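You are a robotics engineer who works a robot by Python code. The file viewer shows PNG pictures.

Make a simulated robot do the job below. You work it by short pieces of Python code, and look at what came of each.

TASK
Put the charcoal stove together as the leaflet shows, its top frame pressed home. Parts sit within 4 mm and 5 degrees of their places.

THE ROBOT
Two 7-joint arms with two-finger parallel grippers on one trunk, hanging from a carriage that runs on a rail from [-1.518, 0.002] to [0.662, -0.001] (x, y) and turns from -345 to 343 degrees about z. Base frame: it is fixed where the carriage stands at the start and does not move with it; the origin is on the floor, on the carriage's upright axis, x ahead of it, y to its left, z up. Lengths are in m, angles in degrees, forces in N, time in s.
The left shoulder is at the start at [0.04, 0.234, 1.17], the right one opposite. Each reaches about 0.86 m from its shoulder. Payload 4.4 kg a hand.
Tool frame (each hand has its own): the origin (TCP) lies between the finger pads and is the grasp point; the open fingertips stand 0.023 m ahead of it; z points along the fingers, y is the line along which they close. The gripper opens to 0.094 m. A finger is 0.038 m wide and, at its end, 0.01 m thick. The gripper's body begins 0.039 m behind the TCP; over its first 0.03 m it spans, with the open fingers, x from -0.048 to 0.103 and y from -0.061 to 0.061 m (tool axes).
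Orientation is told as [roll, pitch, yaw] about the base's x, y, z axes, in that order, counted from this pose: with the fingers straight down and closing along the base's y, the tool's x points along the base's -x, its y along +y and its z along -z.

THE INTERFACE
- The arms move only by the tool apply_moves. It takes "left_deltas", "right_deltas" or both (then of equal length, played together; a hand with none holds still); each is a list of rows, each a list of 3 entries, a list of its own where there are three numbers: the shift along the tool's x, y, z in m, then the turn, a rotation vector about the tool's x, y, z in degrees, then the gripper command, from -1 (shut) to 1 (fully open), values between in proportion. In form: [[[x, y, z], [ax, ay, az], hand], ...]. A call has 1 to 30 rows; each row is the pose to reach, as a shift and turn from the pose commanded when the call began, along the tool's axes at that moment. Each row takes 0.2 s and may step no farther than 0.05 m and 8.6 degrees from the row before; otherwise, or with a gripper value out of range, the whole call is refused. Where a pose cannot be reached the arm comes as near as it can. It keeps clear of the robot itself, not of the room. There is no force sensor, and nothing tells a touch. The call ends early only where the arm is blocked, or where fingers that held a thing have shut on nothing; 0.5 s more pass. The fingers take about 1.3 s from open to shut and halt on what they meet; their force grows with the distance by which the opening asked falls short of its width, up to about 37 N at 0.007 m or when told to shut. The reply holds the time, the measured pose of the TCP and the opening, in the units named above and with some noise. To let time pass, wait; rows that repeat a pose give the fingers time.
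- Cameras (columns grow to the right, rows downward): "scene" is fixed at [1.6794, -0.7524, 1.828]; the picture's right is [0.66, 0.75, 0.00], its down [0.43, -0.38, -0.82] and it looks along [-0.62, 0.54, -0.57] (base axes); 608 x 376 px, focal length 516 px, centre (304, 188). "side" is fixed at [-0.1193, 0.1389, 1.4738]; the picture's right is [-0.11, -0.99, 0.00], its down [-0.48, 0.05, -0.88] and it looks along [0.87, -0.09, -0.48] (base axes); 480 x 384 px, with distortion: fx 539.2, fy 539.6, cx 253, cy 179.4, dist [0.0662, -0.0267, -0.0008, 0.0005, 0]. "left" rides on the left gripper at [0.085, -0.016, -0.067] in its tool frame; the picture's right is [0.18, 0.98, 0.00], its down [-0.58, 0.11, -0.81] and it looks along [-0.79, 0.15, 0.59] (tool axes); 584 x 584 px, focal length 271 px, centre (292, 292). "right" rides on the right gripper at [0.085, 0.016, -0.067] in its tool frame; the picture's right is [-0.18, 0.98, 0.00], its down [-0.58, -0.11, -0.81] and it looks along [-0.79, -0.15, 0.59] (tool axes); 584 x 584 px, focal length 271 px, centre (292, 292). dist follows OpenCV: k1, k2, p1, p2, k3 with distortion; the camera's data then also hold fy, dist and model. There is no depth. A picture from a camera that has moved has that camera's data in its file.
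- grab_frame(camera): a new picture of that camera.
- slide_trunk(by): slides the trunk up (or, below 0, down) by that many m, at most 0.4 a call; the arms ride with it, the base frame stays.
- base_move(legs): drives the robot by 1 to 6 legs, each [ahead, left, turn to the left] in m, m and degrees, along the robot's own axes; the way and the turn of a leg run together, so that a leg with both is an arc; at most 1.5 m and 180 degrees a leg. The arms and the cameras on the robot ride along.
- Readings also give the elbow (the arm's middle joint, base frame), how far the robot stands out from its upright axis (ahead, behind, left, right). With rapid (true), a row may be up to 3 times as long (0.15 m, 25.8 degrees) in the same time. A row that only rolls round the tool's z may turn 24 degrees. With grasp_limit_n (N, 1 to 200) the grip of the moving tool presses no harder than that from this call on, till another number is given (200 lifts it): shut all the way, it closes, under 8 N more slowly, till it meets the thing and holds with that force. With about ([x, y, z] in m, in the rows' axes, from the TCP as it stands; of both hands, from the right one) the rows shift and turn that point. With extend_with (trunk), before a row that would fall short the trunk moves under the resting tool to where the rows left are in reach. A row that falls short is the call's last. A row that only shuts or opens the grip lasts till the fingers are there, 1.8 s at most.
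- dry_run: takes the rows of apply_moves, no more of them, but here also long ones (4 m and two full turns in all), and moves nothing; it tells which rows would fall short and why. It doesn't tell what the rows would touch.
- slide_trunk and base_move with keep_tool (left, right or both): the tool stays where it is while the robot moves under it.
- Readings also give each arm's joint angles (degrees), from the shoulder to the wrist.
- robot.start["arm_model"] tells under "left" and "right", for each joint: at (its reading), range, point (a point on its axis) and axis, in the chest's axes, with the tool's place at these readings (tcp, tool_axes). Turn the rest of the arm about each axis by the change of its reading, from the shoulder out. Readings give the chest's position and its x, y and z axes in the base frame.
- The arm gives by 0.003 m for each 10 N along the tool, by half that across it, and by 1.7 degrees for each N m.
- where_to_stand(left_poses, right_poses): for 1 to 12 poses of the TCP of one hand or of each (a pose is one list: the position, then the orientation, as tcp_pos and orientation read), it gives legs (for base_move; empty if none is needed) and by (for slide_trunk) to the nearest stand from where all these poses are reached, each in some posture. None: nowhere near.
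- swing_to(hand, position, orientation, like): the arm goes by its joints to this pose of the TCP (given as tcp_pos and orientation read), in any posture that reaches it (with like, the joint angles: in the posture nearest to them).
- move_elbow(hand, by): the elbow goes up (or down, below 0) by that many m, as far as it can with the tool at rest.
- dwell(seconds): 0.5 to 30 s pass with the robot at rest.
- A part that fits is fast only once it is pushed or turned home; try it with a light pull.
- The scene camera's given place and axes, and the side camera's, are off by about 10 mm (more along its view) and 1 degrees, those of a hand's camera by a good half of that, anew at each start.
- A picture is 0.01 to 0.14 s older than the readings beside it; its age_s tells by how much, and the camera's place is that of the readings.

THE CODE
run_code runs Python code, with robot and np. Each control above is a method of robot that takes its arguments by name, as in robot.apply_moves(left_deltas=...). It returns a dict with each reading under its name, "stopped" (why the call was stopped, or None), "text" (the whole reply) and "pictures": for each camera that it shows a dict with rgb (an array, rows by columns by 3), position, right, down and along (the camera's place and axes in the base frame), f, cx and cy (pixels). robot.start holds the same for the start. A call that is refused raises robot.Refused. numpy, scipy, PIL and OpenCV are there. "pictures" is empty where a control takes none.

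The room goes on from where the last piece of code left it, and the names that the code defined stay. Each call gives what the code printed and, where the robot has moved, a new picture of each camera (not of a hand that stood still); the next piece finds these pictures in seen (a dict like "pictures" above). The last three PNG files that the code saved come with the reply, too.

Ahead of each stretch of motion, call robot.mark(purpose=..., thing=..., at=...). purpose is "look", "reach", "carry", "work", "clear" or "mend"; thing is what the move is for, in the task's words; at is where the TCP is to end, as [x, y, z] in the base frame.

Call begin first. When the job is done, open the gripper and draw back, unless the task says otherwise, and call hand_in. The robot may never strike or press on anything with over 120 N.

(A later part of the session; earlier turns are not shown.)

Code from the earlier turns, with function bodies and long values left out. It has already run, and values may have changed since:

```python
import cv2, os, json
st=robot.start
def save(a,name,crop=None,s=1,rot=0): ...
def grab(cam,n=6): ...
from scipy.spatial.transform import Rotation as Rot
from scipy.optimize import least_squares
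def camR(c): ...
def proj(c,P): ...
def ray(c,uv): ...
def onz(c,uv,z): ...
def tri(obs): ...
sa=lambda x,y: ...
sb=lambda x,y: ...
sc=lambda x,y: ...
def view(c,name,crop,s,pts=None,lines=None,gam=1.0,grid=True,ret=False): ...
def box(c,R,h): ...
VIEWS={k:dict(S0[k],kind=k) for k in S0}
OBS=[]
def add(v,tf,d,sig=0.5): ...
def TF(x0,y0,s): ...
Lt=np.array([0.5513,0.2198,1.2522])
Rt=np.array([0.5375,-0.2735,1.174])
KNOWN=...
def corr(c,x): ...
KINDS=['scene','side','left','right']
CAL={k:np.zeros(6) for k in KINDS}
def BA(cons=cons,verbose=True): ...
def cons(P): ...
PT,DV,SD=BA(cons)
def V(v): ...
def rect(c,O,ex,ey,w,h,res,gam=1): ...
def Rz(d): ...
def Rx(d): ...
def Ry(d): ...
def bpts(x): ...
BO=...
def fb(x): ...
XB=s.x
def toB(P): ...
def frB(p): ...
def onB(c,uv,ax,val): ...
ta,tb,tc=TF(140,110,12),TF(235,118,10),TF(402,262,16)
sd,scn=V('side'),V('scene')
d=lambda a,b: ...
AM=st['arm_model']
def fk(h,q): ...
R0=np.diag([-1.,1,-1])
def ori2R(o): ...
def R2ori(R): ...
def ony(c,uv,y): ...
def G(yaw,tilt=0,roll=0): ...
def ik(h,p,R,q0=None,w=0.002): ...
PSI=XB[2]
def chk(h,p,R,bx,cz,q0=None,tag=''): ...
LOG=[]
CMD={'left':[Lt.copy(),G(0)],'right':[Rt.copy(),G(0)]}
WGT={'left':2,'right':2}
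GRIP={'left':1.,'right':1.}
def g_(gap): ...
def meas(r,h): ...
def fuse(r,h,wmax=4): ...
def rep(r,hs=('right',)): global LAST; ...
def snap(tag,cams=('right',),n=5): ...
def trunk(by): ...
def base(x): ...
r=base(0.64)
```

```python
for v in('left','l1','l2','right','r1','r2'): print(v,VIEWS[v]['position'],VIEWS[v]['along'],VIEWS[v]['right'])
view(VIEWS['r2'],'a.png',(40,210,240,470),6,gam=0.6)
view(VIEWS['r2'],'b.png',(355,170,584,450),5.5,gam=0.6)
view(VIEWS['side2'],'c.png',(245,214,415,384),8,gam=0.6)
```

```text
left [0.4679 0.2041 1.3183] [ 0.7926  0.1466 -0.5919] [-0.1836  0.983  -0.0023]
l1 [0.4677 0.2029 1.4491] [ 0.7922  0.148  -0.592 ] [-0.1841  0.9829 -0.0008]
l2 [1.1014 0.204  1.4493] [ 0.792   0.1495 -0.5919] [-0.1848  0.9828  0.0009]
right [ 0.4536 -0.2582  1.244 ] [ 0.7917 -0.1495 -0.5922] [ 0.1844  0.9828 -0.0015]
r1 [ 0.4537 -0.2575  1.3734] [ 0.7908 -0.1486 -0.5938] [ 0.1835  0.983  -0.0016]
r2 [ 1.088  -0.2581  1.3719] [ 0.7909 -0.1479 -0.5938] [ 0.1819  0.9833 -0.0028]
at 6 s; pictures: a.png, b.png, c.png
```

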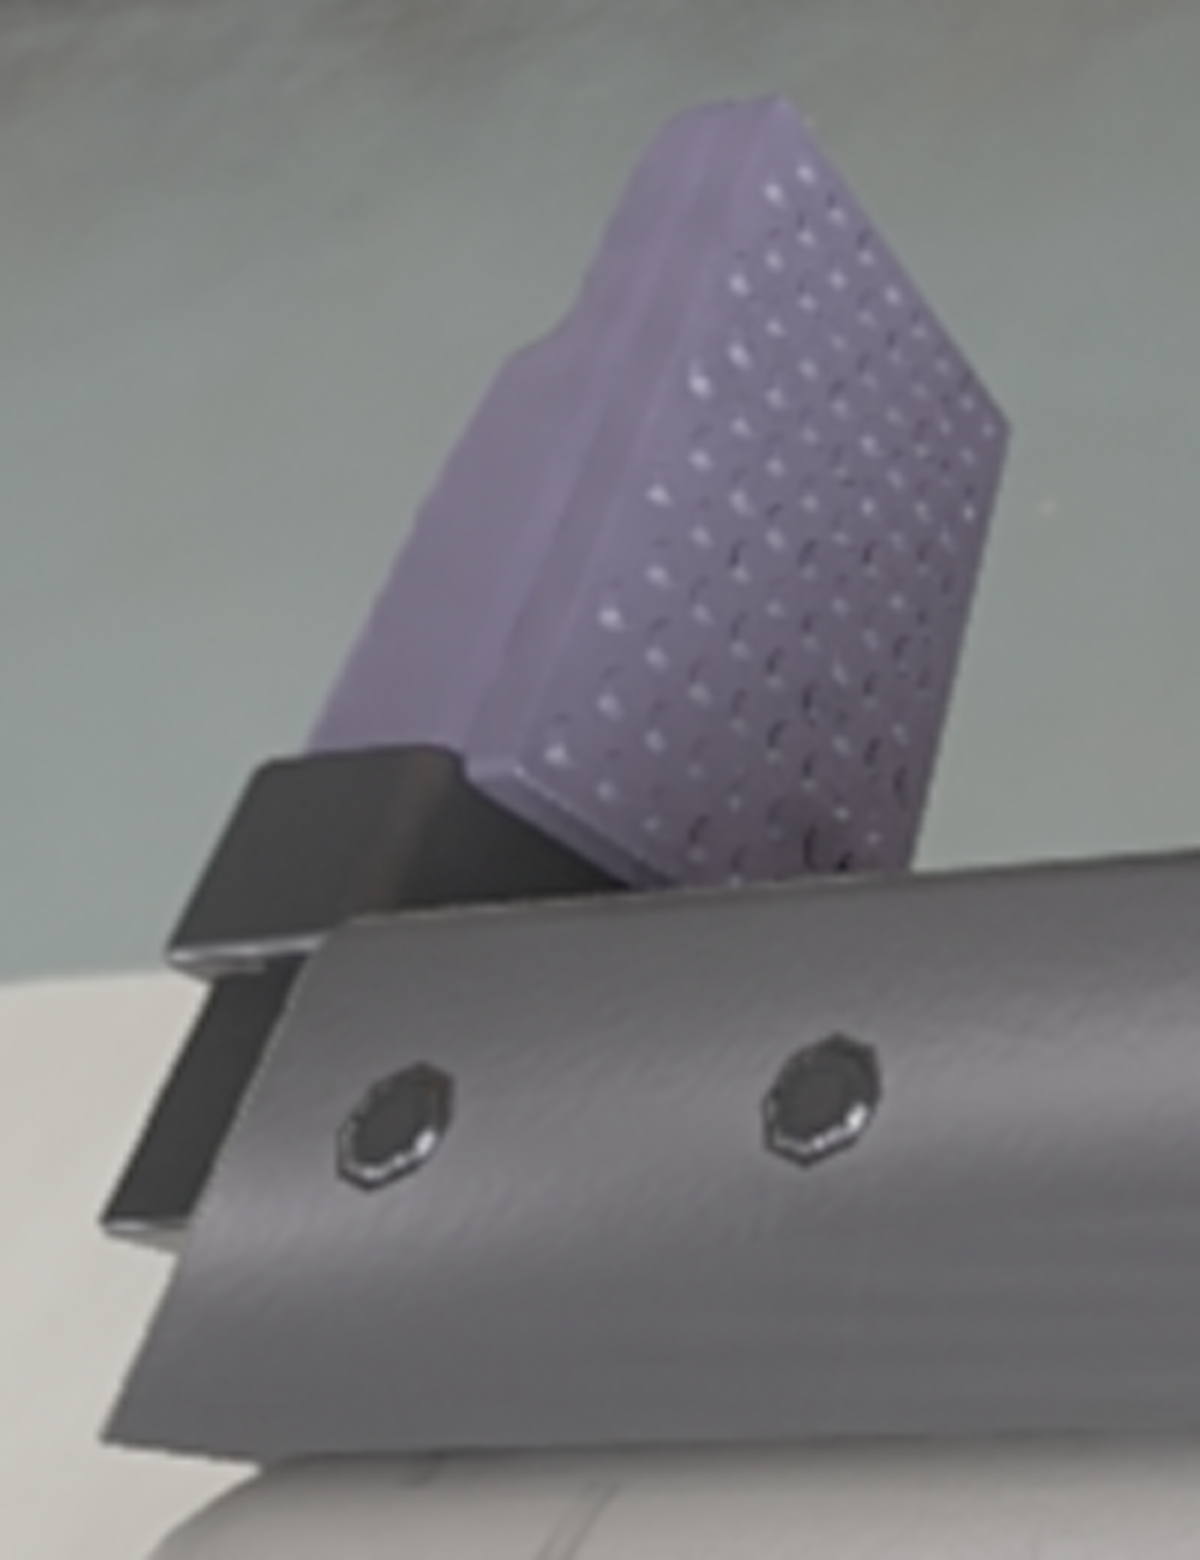

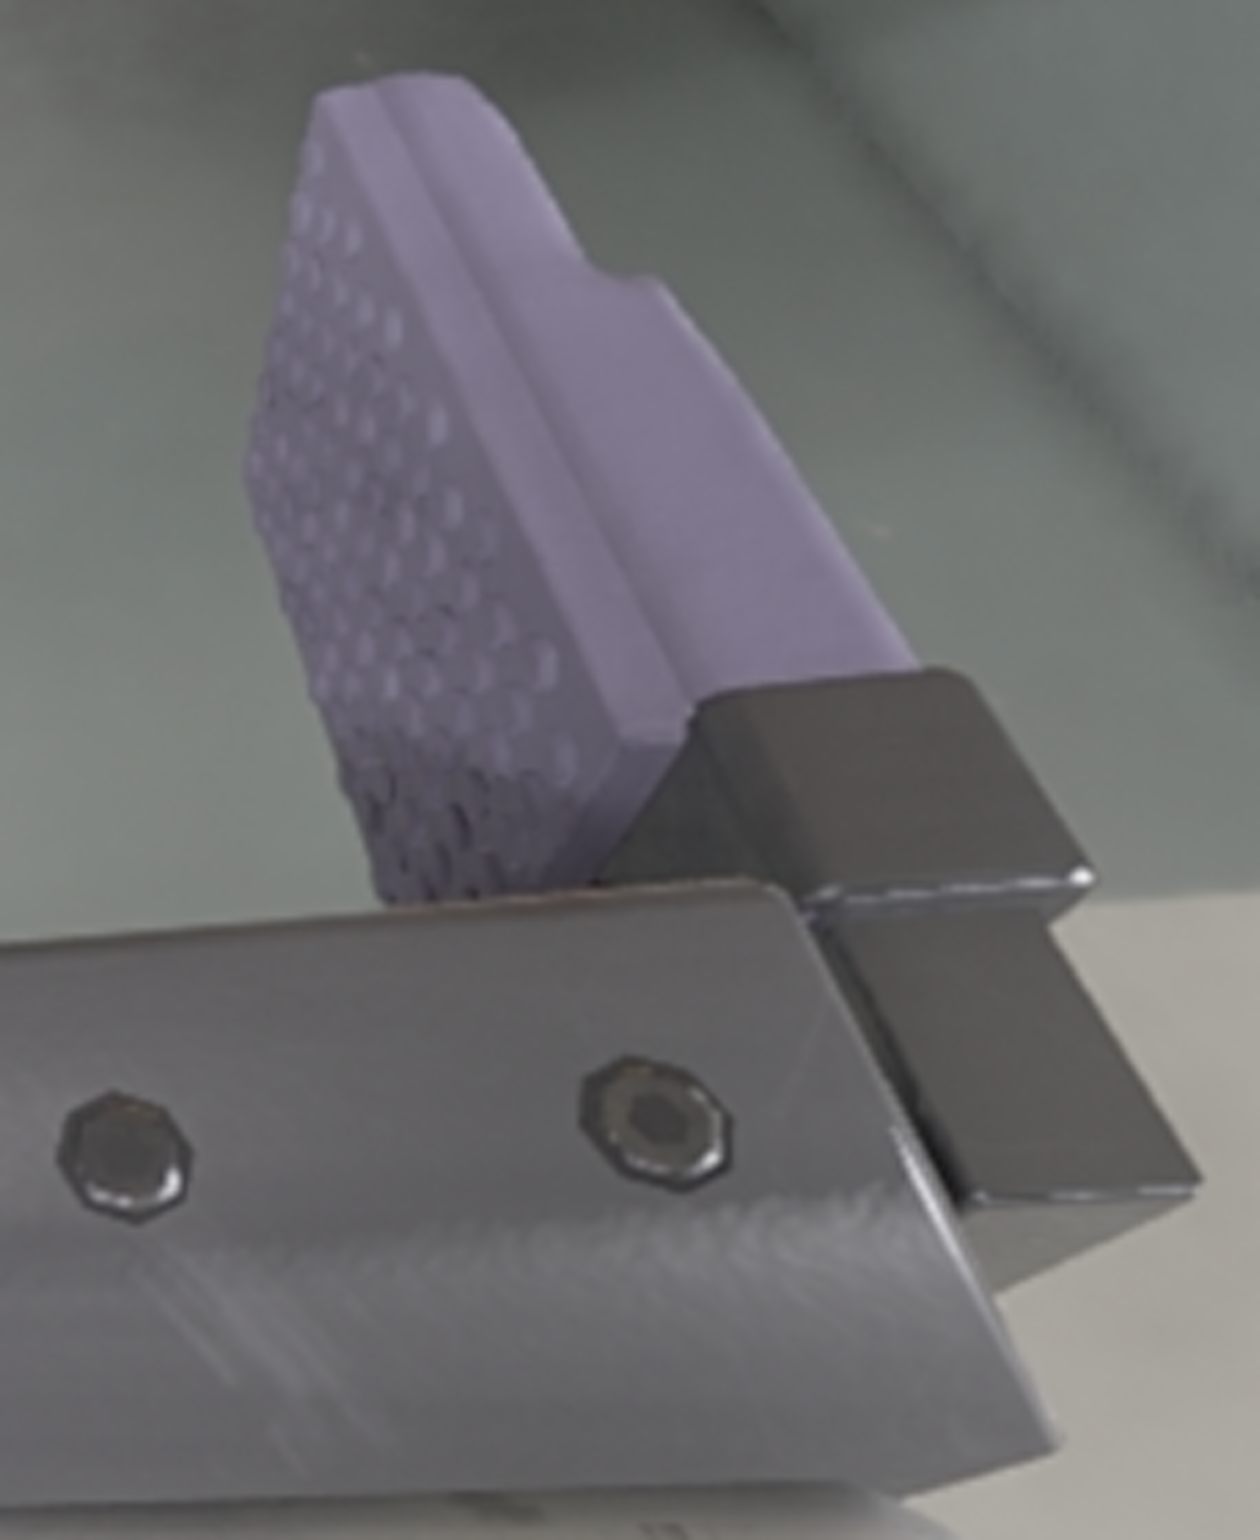

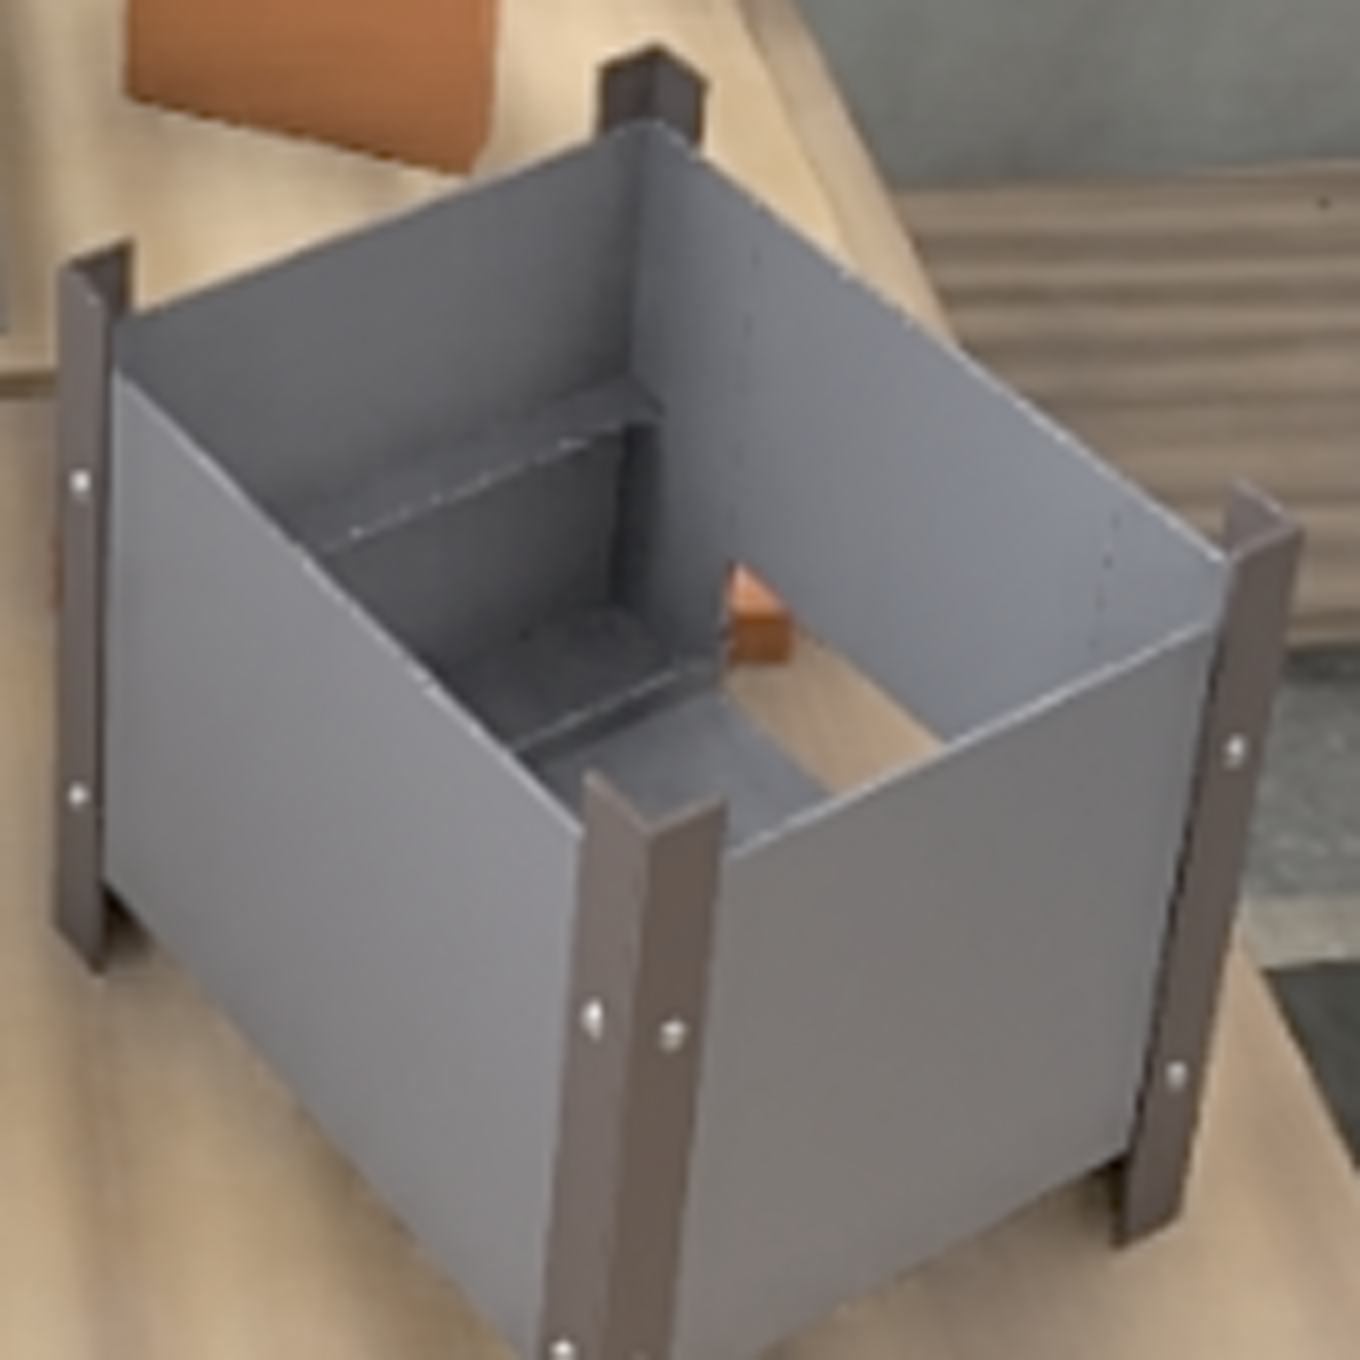

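```python
view(VIEWS['l2'],'a.png',(40,175,240,435),6,gam=0.6)
view(VIEWS['l2'],'b.png',(355,210,515,440),6,gam=0.6)
view(VIEWS['l2'],'c.png',(200,0,400,170),7,gam=0.7)
```

```text
at 6 s; pictures: a.png, b.png, c.png
```

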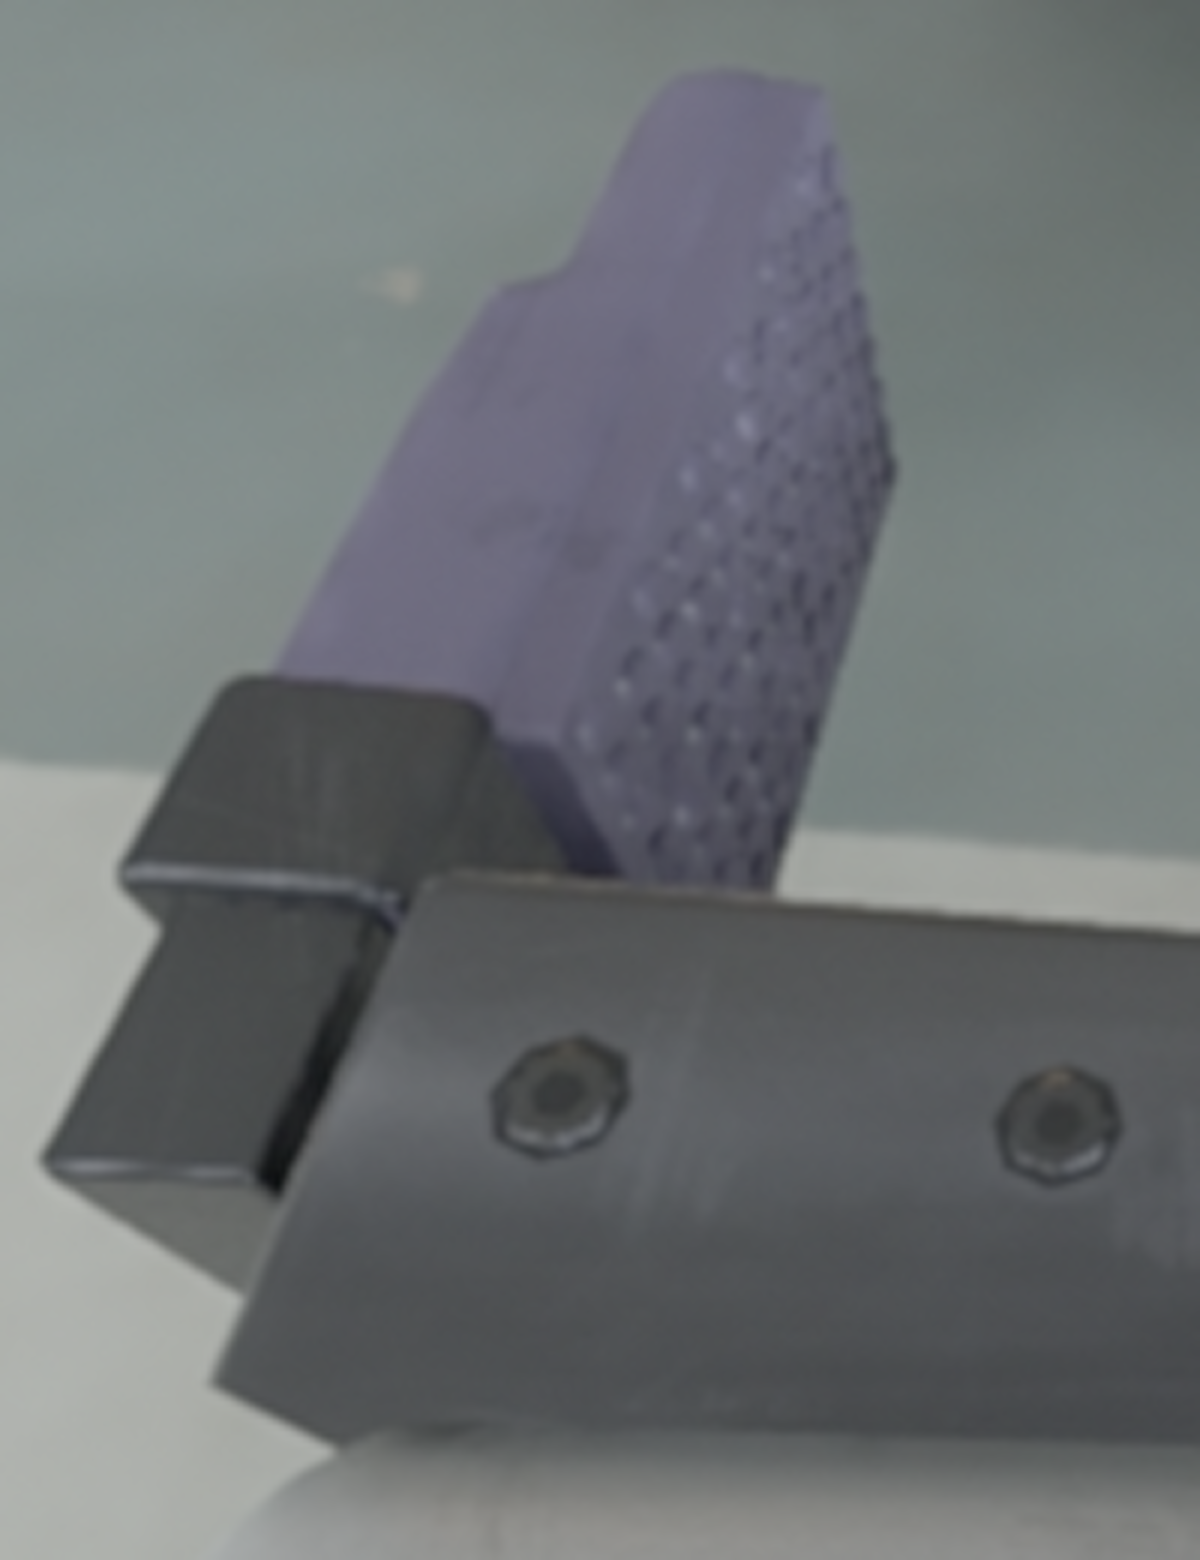

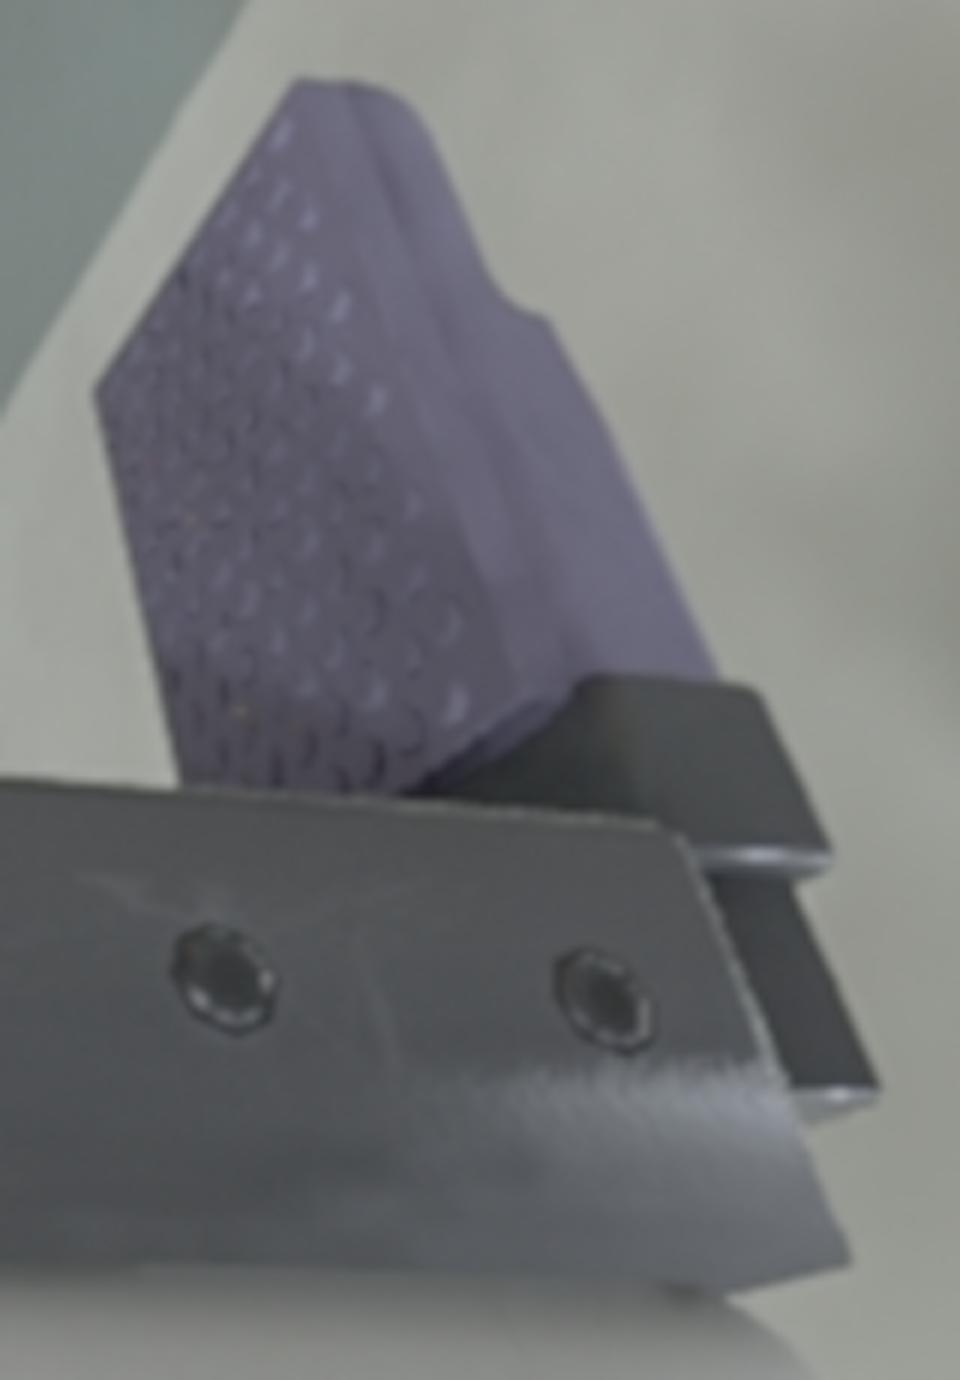

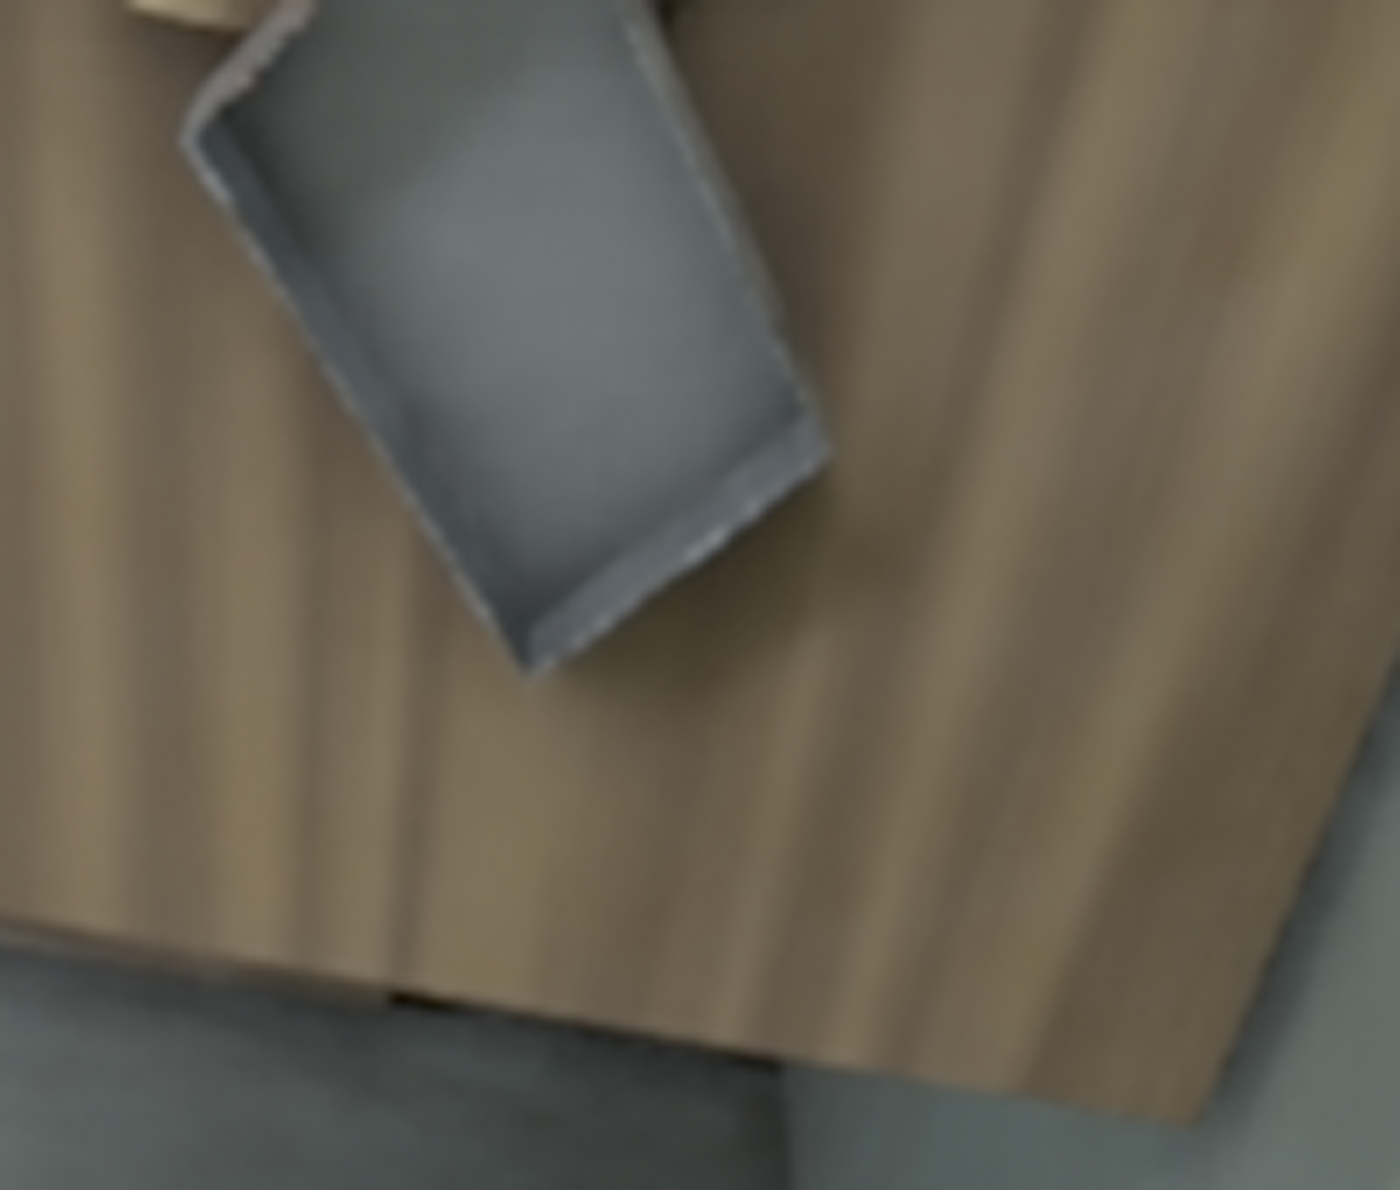

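```python
from scipy.sparse import lil_matrix
ra_,rb_,la_,lb_=TF(40,210,6),TF(355,170,5.5),TF(40,175,6),TF(355,210,6)
GF={'right':np.array([[ra_(*a),rb_(*b)] for a,b in[((395,1125),(657,1122)),((821,1099),(124,1156)),((99,1441),(1062,1446)),((97,1222),(1206,1182)),((781,93),(316,94)),((1012,428),(243,470)),((519,765),(622,737)),((163,957),(1100,877))]]),
'left':np.array([[la_(*a),lb_(*b)] for a,b in[((560,1096),(605,1000)),((1058,1125),(224,977)),((208,1383),(855,1266)),((37,1160),(883,1092)),((824,89),(297,74)),((897,468),(93,392)),((558,738),(531,692)),((116,872),(836,858))]])}
LOG.append({k:v for k,v in st.items() if k!='pictures'})
for h,t in(('left',Lt),('right',Rt)): VIEWS[h]['log']=len(LOG)-1;VIEWS[h]['cmd']=[t,G(0)]
NOM={}
for h,vs in(('left',('left','l1','l2')),('right',('right','r1','r2'))):
    Rm=Rot.from_matrix([camR(VIEWS[v])@meas(LOG[VIEWS[v]['log']],h)[1] for v in vs]).mean().as_matrix()
    NOM[h]=dict(position=np.array([.0834,.016*(1 if h=='right' else -1),-.0676]),right=Rm[0],down=Rm[1],along=Rm[2],f=271.3,cx=292.,cy=292.)
def tool0(v):
    c=VIEWS[v]
    if 'T0' not in c:
        h=c['kind'];p,R=meas(LOG[c['log']],h);R2=camR(c).T@camR(NOM[h]);R=Rot.from_matrix([R,R2]).mean().as_matrix()
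        p2=c['position']-R@NOM[h]['position'];c['T0']=((p+p2)/2,R)
    return c['T0']
def rv(v):
    return cv2.Rodrigues(np.asarray(v,float))[0]
def place(m,p,R):
    q=dict(m);q['position']=p+R@m['position']
    for k in('right','down','along'): q[k]=R@m[k]
    return q
def camR(c): return np.array([c['right'],c['down'],c['along']],float)
for c in VIEWS.values():
    u,s_,vt=np.linalg.svd(camR(c));c['right'],c['down'],c['along']=u@vt
def TOOL(v,d=None):
    p,R=tool0(v);d=DV.get(v,np.zeros(6)) if d is None else d;return p+d[:3],rv(d[3:])@R
def MT(h): return corr(NOM[h],CAL[h])
def V(v):
    c=VIEWS[v];k=c['kind']
    if k in('scene','side'): q=corr(VIEWS[k],CAL[k])
    else: q=place(MT(k),*TOOL(v))
    q['rgb']=c['rgb'];return q
def VT(v): return dict(MT(VIEWS[v]['kind']),rgb=VIEWS[v]['rgb'])
GP=np.array([[.02,.045,-.04],[.02,.024,-.04],[.02,.052,-.05],[.015,.06,-.05],[.019,.047,.023],[-.019,.047,.023],[.019,.047,-.023],[.02,.06,-.035]])
for v,tf,d in BO: add(v,tf,{'B:'+k:xy for k,xy in d.items()},0.5)
add('side',TF(245,214,8),{'B:BLtop':(650,838),'B:BLtopu':(587,771),'B:BLtopv':(727,797),'B:BLf2':(593,1016),'B:BLs2':(673,1033),'B:FLs1':(1177,1074),'B:BRbot':(53,925),'B:BRbotu':(98,978),'B:FLbot':(1180,1218),'B:FLbotv':(1120,1251)},0.5)
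add('side',ta,{'trFL':(470,322),'trFR':(772,222),'trBL':(85,215),'trBR':(385,113),'knob':(684,358)})
add('scene',tc,{'trFL':(298,188),'trFR':(358,600),'trBL':(1040,268),'trBR':(1148,688),'knob':(195,438)})
add('l2',TF(200,0,7),{'trFR':(180,142),'trBL':(835,458),'trBR':(530,682),'tFL':(1198,1128)})
DV={}
def BA(cons,verbose=True):
    global GP,XB,PT,DV
    names=sorted(n for n in {o[1] for o in OBS}-set(KNOWN) if not n.startswith('B:') and sum(o[1]==n for o in OBS)>=2)
    P0=[tri([(V(o[0]),o[2]) for o in OBS if o[1]==n])[0] for n in names]
    ob={v:[o for o in OBS if o[0]==v and (o[1] in names or o[1] in KNOWN or o[1].startswith('B:'))] for v in VIEWS};ob={v:o for v,o in ob.items() if o}
    hv=[v for v in ob if VIEWS[v]['kind'] in('left','right')]
    UV={v:(np.array([o[2] for o in os_]),np.array([o[3] for o in os_])[:,None]) for v,os_ in ob.items()}
    nb=len(XB);i1=48+nb;i2=i1+6*len(hv)
    x0=np.r_[np.concatenate([CAL[k] for k in KINDS]),GP.ravel(),XB,np.concatenate([DV.get(v,np.zeros(6)) for v in hv]),np.ravel(P0)]
    def un(x):
        P=dict(KNOWN);P.update(zip(names,x[i2:].reshape(-1,3)));P.update({'B:'+k:p for k,p in bpts(x[48:i1]).items()})
        return {k:x[6*i:6*i+6] for i,k in enumerate(KINDS)},x[24:48].reshape(8,3),{v:x[i1+6*i:i1+6*i+6] for i,v in enumerate(hv)},P
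    def f(x,rp=False):
        cal,gp,dv,P=un(x);r=[]
        M={k:corr(NOM[k] if k in NOM else VIEWS[k],cal[k]) for k in KINDS}
        for v,os_ in ob.items():
            k=VIEWS[v]['kind'];c=place(M[k],*TOOL(v,dv[v])) if v in dv else M[k]
            e=proj(c,np.array([P[o[1]] for o in os_]))-UV[v][0]
            if rp: print(v,'n',len(e),'rms',round(float(np.sqrt((e**2).mean())),2),[(o[1],np.round(q,1).tolist()) for o,q in zip(os_,e) if np.abs(q).max()>1.2],np.round(dv[v][:3]*1000,1) if v in dv else '')
            r.append((e/UV[v][1]).ravel())
        for h in NOM:
            e=np.stack([proj(M[h],gp*[1,-1,1]),proj(M[h],gp)],1)-GF[h];r.append(e.ravel()/0.4)
            if rp: print('grip',h,np.round(np.abs(e).max((1,2)),1))
        r.append(np.array([(gp[4,0]+gp[5,0])/.0003,(gp[4,0]-.0185)/.001,(gp[4,1]-.0472)/.0004,(gp[5,1]-gp[4,1])/.0002,(gp[6,1]-gp[4,1])/.0002,(gp[6,0]-gp[4,0])/.0004,(gp[4,2]-gp[5,2])/.0002,(gp[4,2]-.0222)/.001,(gp[0,0]-gp[1,0])/.0001,(gp[0,2]-gp[1,2])/.0001]))
        for k in KINDS: r.append(cal[k]/((1 if k in('scene','side') else 0.55)*np.array([.008,.008,.015,.017,.017,.017])))
        for v in hv: r.append(dv[v]/np.array([.0006]*3+[.0015]*3))
        return np.concatenate(r+[np.array(cons(P))])
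    xs=np.ones(len(x0))*.001;xs[50]=.1
    s=least_squares(f,x0,x_scale=xs,loss='soft_l1',f_scale=2,max_nfev=25)
    f(s.x,verbose);cal,GP,DV,PT=un(s.x);CAL.update(cal);XB=s.x[48:i1]
    sd=np.sqrt(np.diag(np.linalg.pinv((s.jac*xs).T@(s.jac*xs))))*xs
    for i,k in enumerate(KINDS): print(k,np.round(cal[k][:3]*1000,1),np.round(np.degrees(cal[k][3:]),2),'+-',np.round(sd[6*i:6*i+3]*1000,1),np.round(np.degrees(sd[6*i+3:6*i+6]),2))
    print('XB',XB,'\n +-',sd[48:i1])
def Rz(d):
    c,s=np.cos(np.radians(d)),np.sin(np.radians(d));return np.array([[c,-s,0],[s,c,0],[0,0,1]])
import time;t_=time.time();BA(cons);print(time.time()-t_);print(GP)
for n in PT:
    if n[:2]!='B:' and n not in KNOWN: print(n,PT[n])
```

```text
scene n 42 rms 0.32 [('tFL', [-1.7, -0.1])] 
side n 42 rms 0.28 [] 
left n 19 rms 0.28 [] [0.1 0.1 0.1]
right n 13 rms 0.27 [] [-0.1  0.   0.1]
l2 n 4 rms 0.2 [] [-0.1 -0.1  0. ]
grip left [0.2 0.1 0.4 0.4 0.6 0.9 1.1 0.3]
grip right [0.1 0.1 0.4 0.2 0.4 0.9 0.7 0.3]
scene [13.  -5.  10.2] [ 1.41  1.47 -0.13] +- [5.6 4.7 3. ] [0.18 0.2  0.1 ]
side [-9.  -1.4  9.3] [-0.38  0.37 -0.21] +- [1.7 1.6 1.9] [0.11 0.09 0.11]
left [ 1.6  1.  -5.6] [-1.02 -0.36  0.51] +- [0.2 0.8 1. ] [0.15 0.08 0.05]
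right [-1.   0.5  2.3] [0.11 0.37 0.21] +- [0.2 0.8 0.9] [0.15 0.08 0.04]
XB [ 0.4648 -0.0217 25.6469  0.0831  0.0681  0.0149  0.0081  1.0095  0.8912  0.9662  0.8507] 
 +- [0.001  0.0007 0.1525 0.0003 0.0003 0.0003 0.0003 0.001  0.0012 0.001  0.0012]
1.4995698928833008
[[ 0.0257  0.0393 -0.049 ]
 [ 0.0257  0.0215 -0.049 ]
 [ 0.0255  0.0466 -0.0592]
 [ 0.0182  0.0596 -0.0499]
 [ 0.0182  0.0475  0.0215]
 [-0.0182  0.0475  0.0216]
 [ 0.0183  0.0476 -0.0292]
 [ 0.0197  0.0613 -0.0385]]
bdNL [0.6758 0.2237 0.8566]
bdNR [ 0.6745 -0.1347  0.8567]
fFL [0.8596 0.2086 0.8795]
fFR [0.8589 0.0696 0.8797]
fNL [0.6886 0.21   0.8797]
fNR [0.6886 0.0689 0.8792]
fiFL [0.8366 0.1855 0.8797]
fiFR [0.835  0.0929 0.88  ]
fiNL [0.7126 0.1856 0.8796]
fiNR [0.7144 0.093  0.8797]
ga [0.8786 0.141  0.8641]
gb [0.9671 0.2663 0.8641]
gc [1.0711 0.1925 0.8643]
gd [0.9812 0.0663 0.8641]
kFL [0.6666 0.0537 0.8688]
kFR [ 0.6336 -0.1008  0.8677]
kNL [0.601  0.0677 0.8659]
kNR [ 0.5669 -0.0857  0.8643]
knob [1.1637 0.1464 0.8767]
lfC [0.6592 0.2178 0.8574]
lfT [0.6568 0.3678 1.1156]
rvFa [ 0.5619 -0.0516  0.9664]
rvFb [ 0.5617 -0.0515  0.8917]
tFL [1.3964 0.445  0.8478]
trBL [1.2374 0.2774 0.8834]
trBR [1.2978 0.2121 0.8787]
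trFL [1.1483 0.1908 0.8936]
trFR [1.2089 0.1258 0.8878]
at 6 s; pictures: none, as the robot has not moved
```

```python
def slerp(A,B,t): return rv(Rot.from_matrix(B@A.T).as_rotvec()*t)@A
def ang(A,B): return float(np.degrees(Rot.from_matrix(B@A.T).magnitude()))
def mix(a,b,t): return (a[0]+(b[0]-a[0])*t,slerp(a[1],b[1],t),a[2]+(b[2]-a[2])*t)
def plan(h,wps,v=0.042,w=7.8,blend=0.03,n=None):
    W=[(CMD[h][0],CMD[h][1],GRIP[h])];sp=[]
    for q in wps:
        W.append((np.array(q[0],float) if q[0] is not None else W[-1][0],q[1] if len(q)>1 and q[1] is not None else W[-1][1],q[2] if len(q)>2 and q[2] is not None else W[-1][2]));sp.append(q[3] if len(q)>3 else v)
    D=[W[0]];S=[];m=len(W)-1
    fr=[min(.5,blend/max(1e-6,np.linalg.norm(W[i+1][0]-W[i][0]))) if blend else 0 for i in range(m)]
    for i in range(m):
        a=fr[i] if i>0 else 0;b=1-fr[i] if i<m-1 else 1
        for t in np.linspace(a,b,21)[1:]: D.append(mix(W[i],W[i+1],t));S.append(sp[i])
        if i<m-1 and blend:
            A=D[-1];C=mix(W[i+1],W[i+2],fr[i+1])
            for t in np.linspace(0,1,13)[1:]: D.append(mix(mix(A,W[i+1],t),mix(W[i+1],C,t),t));S.append(sp[i]+(sp[i+1]-sp[i])*t)
    c=np.r_[0,np.cumsum([max(np.linalg.norm(b[0]-a[0])/s,ang(a[1],b[1])/w,1e-6) for a,b,s in zip(D[:-1],D[1:],S)])]
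    N=n or int(np.ceil(c[-1]+1.2))
    u=np.ones(N)
    if N>=3: u[0]=.5;u[-1]=.4
    u=np.cumsum(u)/u.sum()*c[-1];out=[]
    for x in u:
        i=int(min(np.searchsorted(c,x,'right')-1,len(D)-2));out.append(mix(D[i],D[i+1],min(1,(x-c[i])/(c[i+1]-c[i]))))
    out[-1]=W[-1];return out
def rows(h,P):
    p,R=CMD[h];return [[(R.T@(a-p)).tolist(),Rot.from_matrix(R.T@B).as_rotvec(degrees=True).tolist(),float(np.clip(g,-1,1))] for a,B,g in P]
def run(PP,contact=False,dry=True,**kw):
    args={h+'_deltas':rows(h,P) for h,P in PP.items()}
    if dry:
        t=robot.dry_run(**args)['text']
        if 'every row is in reach' not in t: raise RuntimeError(t)
    r=robot.apply_moves(**args,**kw)
    for h,P in PP.items(): CMD[h]=[P[-1][0].copy(),P[-1][1].copy()];GRIP[h]=P[-1][2]
    rep(r,tuple(PP))
    extra=[l for l in r['text'].split('\n') if not l.startswith(('time','left_','right_','trunk travel','robot x','stands','chest'))]
    if extra: print(extra)
    if r['stopped']:
        for h in PP: WGT[h]=0;fuse(r,h)
        raise RuntimeError(r['stopped'])
    if not contact:
        for h in PP: fuse(r,h)
    return r
def go(h,wps,contact=False,v=0.042,w=7.8,blend=0.03,**kw): return run({h:plan(h,wps,v,w,blend)},contact,**kw)
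def grip(h,g,contact=True,**kw): return run({h:[(CMD[h][0],CMD[h][1],g)]},contact,dry=False,**kw)
Rg=G(44,12);pg=PT['knob']+[0,0,0.007]
robot.mark(purpose='reach',thing='ash tray',at=pg.tolist())
r=go('right',[(pg-Rg[:,2]*0.06,Rg,g_(0.06))]);snap('3',('right','scene'))
```

```text
t 9.3 stopped None base [0.6323, -0.0031, -0.1] chest [0.6346, -0.0011, 1.3012]
  right [1.1551 0.1385 0.9423] [-0.1, -11.8, 44.1] gap 0.06 dmm [ 0.4  0.8 -0.1] ddeg [-0.21  0.08  0.08] 
    q [70.7, -2.9, -96.4, 70.1, 66.9, -68.8, 33.5] elb [1.0255, -0.1857, 1.1762]
["right joints allow a turn about the tool's z of: [170.0, -210.0]"]
at 9 s; pictures: scene, right, side
```

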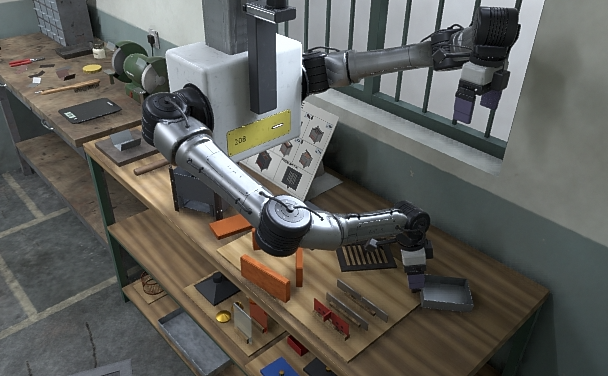

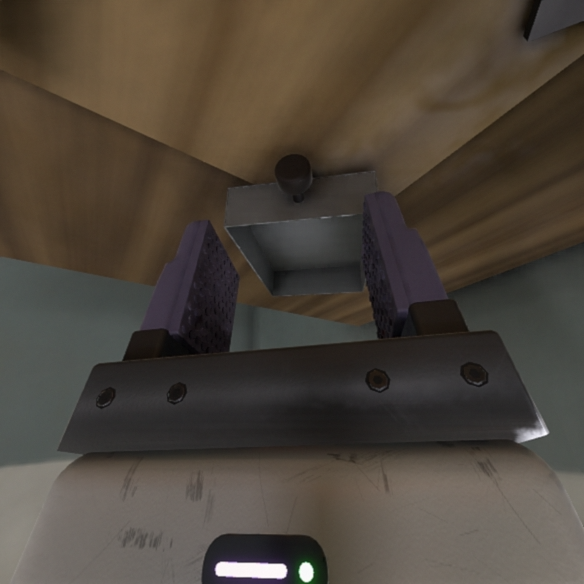

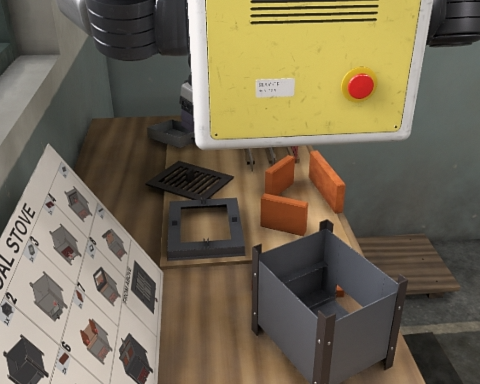

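```python
view(V('r3'),'a.png',(210,140,400,335),7,gam=0.55,pts=[PT[n] for n in('trFL','trFR','trBL','trBR','knob','tFL')])
view(V('r3'),'b.png',(484,0,584,80),7,gam=0.55,pts=[PT[n] for n in('gc',)])
```

```text
at 9 s; pictures: a.png, b.png
```

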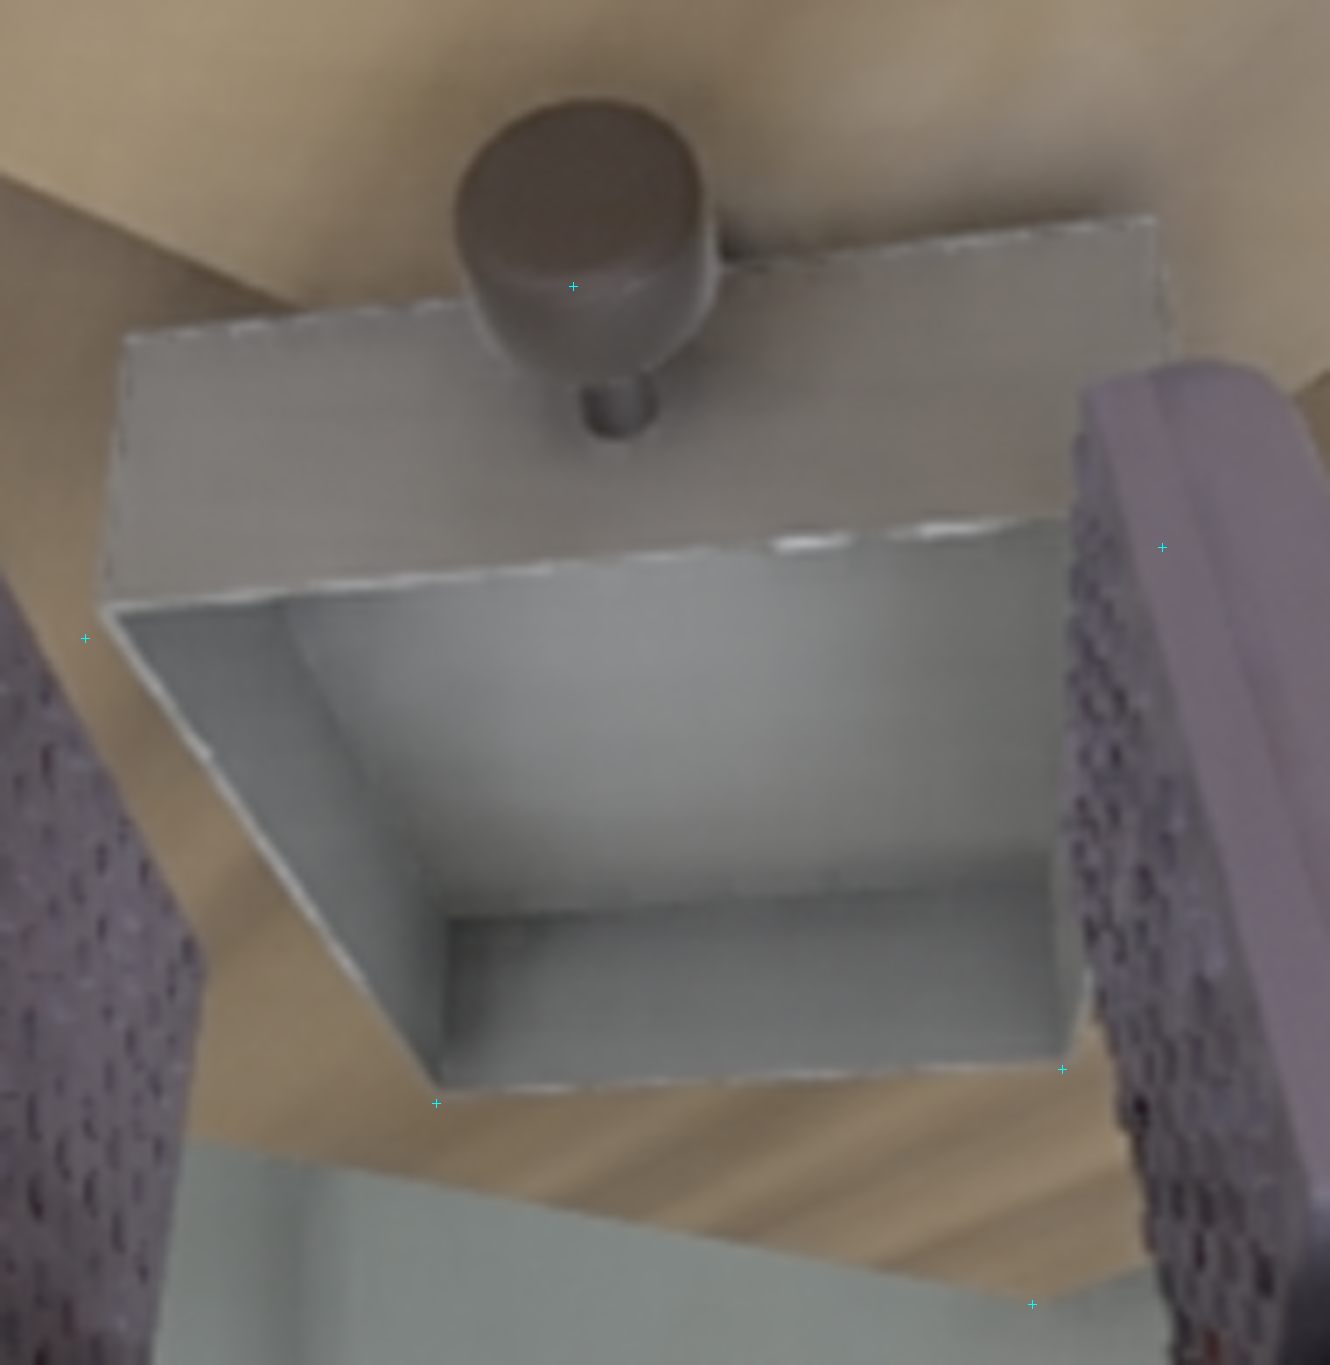

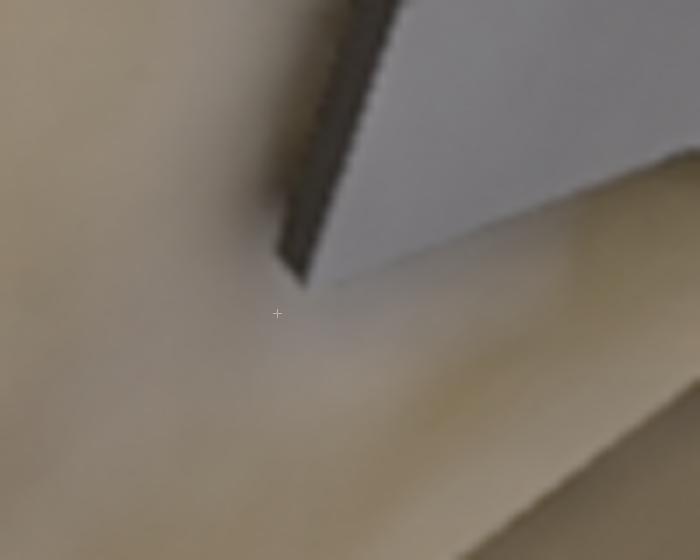

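```python
t=TF(210,140,7)
add('r3',t,{'trFR':(99,607),'trBR':(438,1096),'trBL':(1068,1060),'knob':(590,243),'tFL':(1035,1302)})
add('r3',TF(484,0,7),{'gc':(305,292)})
BA(cons)
def traypts(x):
    p=x[:3];R=Rz(x[3])@Ry(x[4])@Rx(x[5]);L,W,H,kx,kz=x[6:11]
    d={'FL':(0,W/2,H),'FR':(0,-W/2,H),'BL':(L,W/2,H),'BR':(L,-W/2,H),'FLb':(0,W/2,0),'FRb':(0,-W/2,0),'knob':(-kx,0,kz),'stem':(0,0,kz),'BRi':(L-.0015,-W/2+.0015,.002),'BLi':(L-.0015,W/2-.0015,.002)}
    return {k:p+R@np.array(v) for k,v in d.items()}
def fit(model,x0,obs,free=None,cam=None,pri=None):
    x0=np.array(x0,float);free=list(range(len(x0))) if free is None else list(free);cam=cam or V;C={v:cam(v) for v,_,_ in obs}
    def f(y):
        x=x0.copy();x[free]=y;P=model(x);r=np.concatenate([proj(C[v],P[k])-tf(*xy) for v,tf,d in obs for k,xy in d.items()])
        return r if pri is None else np.r_[r,pri(x)]
    s=least_squares(f,x0[free],x_scale='jac');x0[free]=s.x
    sd=np.sqrt(np.diag(np.linalg.pinv(s.jac.T@s.jac)))*0.4
    print('fit',x0,'\n +-',sd,'\n res',np.round(s.fun,1));return x0
XT=fit(traypts,[1.177,.158,.858,43,4,3,.124,.089,.03,.022,.015],[('r3',t,{'FR':(99,607),'BR':(438,1096),'BL':(1068,1060),'knob':(590,243),'FRb':(124,336),'FLb':(1156,213),'stem':(619,410),'BRi':(446,918)}),
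('side',ta,{'FL':(470,322),'FR':(772,222),'BL':(85,215),'BR':(385,113),'knob':(684,358),'FLb':(475,462)}),('scene',tc,{'FL':(298,188),'FR':(358,600),'BL':(1040,268),'BR':(1148,688),'knob':(195,438),'FRb':(320,725)}),('l2',TF(200,0,7),{'FR':(180,142),'BL':(835,458),'BR':(530,682)})])
print(traypts(XT),PT['bdNR'],PT['gc'])
c=V('r3');print('knob d',np.linalg.norm(ray(c,t(455,222))-ray(c,t(704,190)))*np.linalg.norm(traypts(XT)['knob']-c['position']))
```

```text
scene n 42 rms 0.32 [('tFL', [-1.7, -0.2])] 
side n 42 rms 0.29 [] 
left n 19 rms 0.3 [] [0.1 0.2 0.1]
right n 13 rms 0.28 [] [-0.2  0.1  0.1]
l2 n 4 rms 0.27 [] [-0.2 -0.  -0. ]
r3 n 6 rms 0.1 [] [ 0.2 -0.1  0.2]
grip left [0.2 0.1 0.4 0.4 0.6 0.9 1.1 0.3]
grip right [0.1 0.1 0.4 0.2 0.3 0.9 0.7 0.3]
scene [11.  -4.1 12. ] [ 1.45  1.52 -0.09] +- [5.3 4.5 2.4] [0.17 0.2  0.08]
side [-9.1 -2.3  9.3] [-0.48  0.37 -0.19] +- [1.6 1.5 1.9] [0.09 0.09 0.11]
left [ 1.6  1.5 -5.6] [-0.86 -0.36  0.54] +- [0.2 0.8 0.9] [0.1  0.08 0.04]
right [-1.   0.9  2.2] [0.25 0.39 0.18] +- [0.2 0.8 0.9] [0.12 0.07 0.04]
XB [ 0.4641 -0.0216 25.6339  0.083   0.068   0.0149  0.008   1.0094  0.891   0.9661  0.8505] 
 +- [0.0009 0.0007 0.1457 0.0003 0.0002 0.0003 0.0003 0.001  0.0011 0.001  0.0012]
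fit [ 1.1736  0.1585  0.8598 43.4795  4.0686  3.2468  0.1248  0.0901  0.0291  0.0186  0.014 ] 
 +- [0.0002 0.0002 0.0003 0.097  0.1712 0.1856 0.0004 0.0003 0.0003 0.0004 0.0003] 
 res [-0.1  0.4 -0.4 -0.3  0.2  0.  -0.5  0.3  0.5 -0.1 -0.   0.   0.3 -0.2  0.3  0.2 -0.2  0.8 -0.1  0.  -0.2 -0.3  0.3 -0.1  0.3  0.2  0.2 -0.1 -0.2 -0.1 -0.1
  0.2  0.4  0.2  0.1  0.3 -0.3  0.1 -0.3  0.1  0.3 -0.4 -0.3 -0.5 -0.2  0.6]
{'FL': array([1.1455, 0.1915, 0.8914]), 'FR': array([1.2071, 0.126 , 0.8863]), 'BL': array([1.2358, 0.2772, 0.8825]), 'BR': array([1.2974, 0.2116, 0.8774]), 'FLb': array([1.1428, 0.1913, 0.8624]), 'FRb': array([1.2045, 0.1258, 0.8573]), 'knob': array([1.1615, 0.1459, 0.8751]), 'stem': array([1.1749, 0.1587, 0.8738]), 'BRi': array([1.2928, 0.2115, 0.8506]), 'BLi': array([1.2332, 0.2749, 0.8555])} [ 0.6735 -0.1346  0.8565] [1.0699 0.1931 0.8638]
knob d 0.0187032168428372
at 9 s; pictures: none, as the robot has not moved
```

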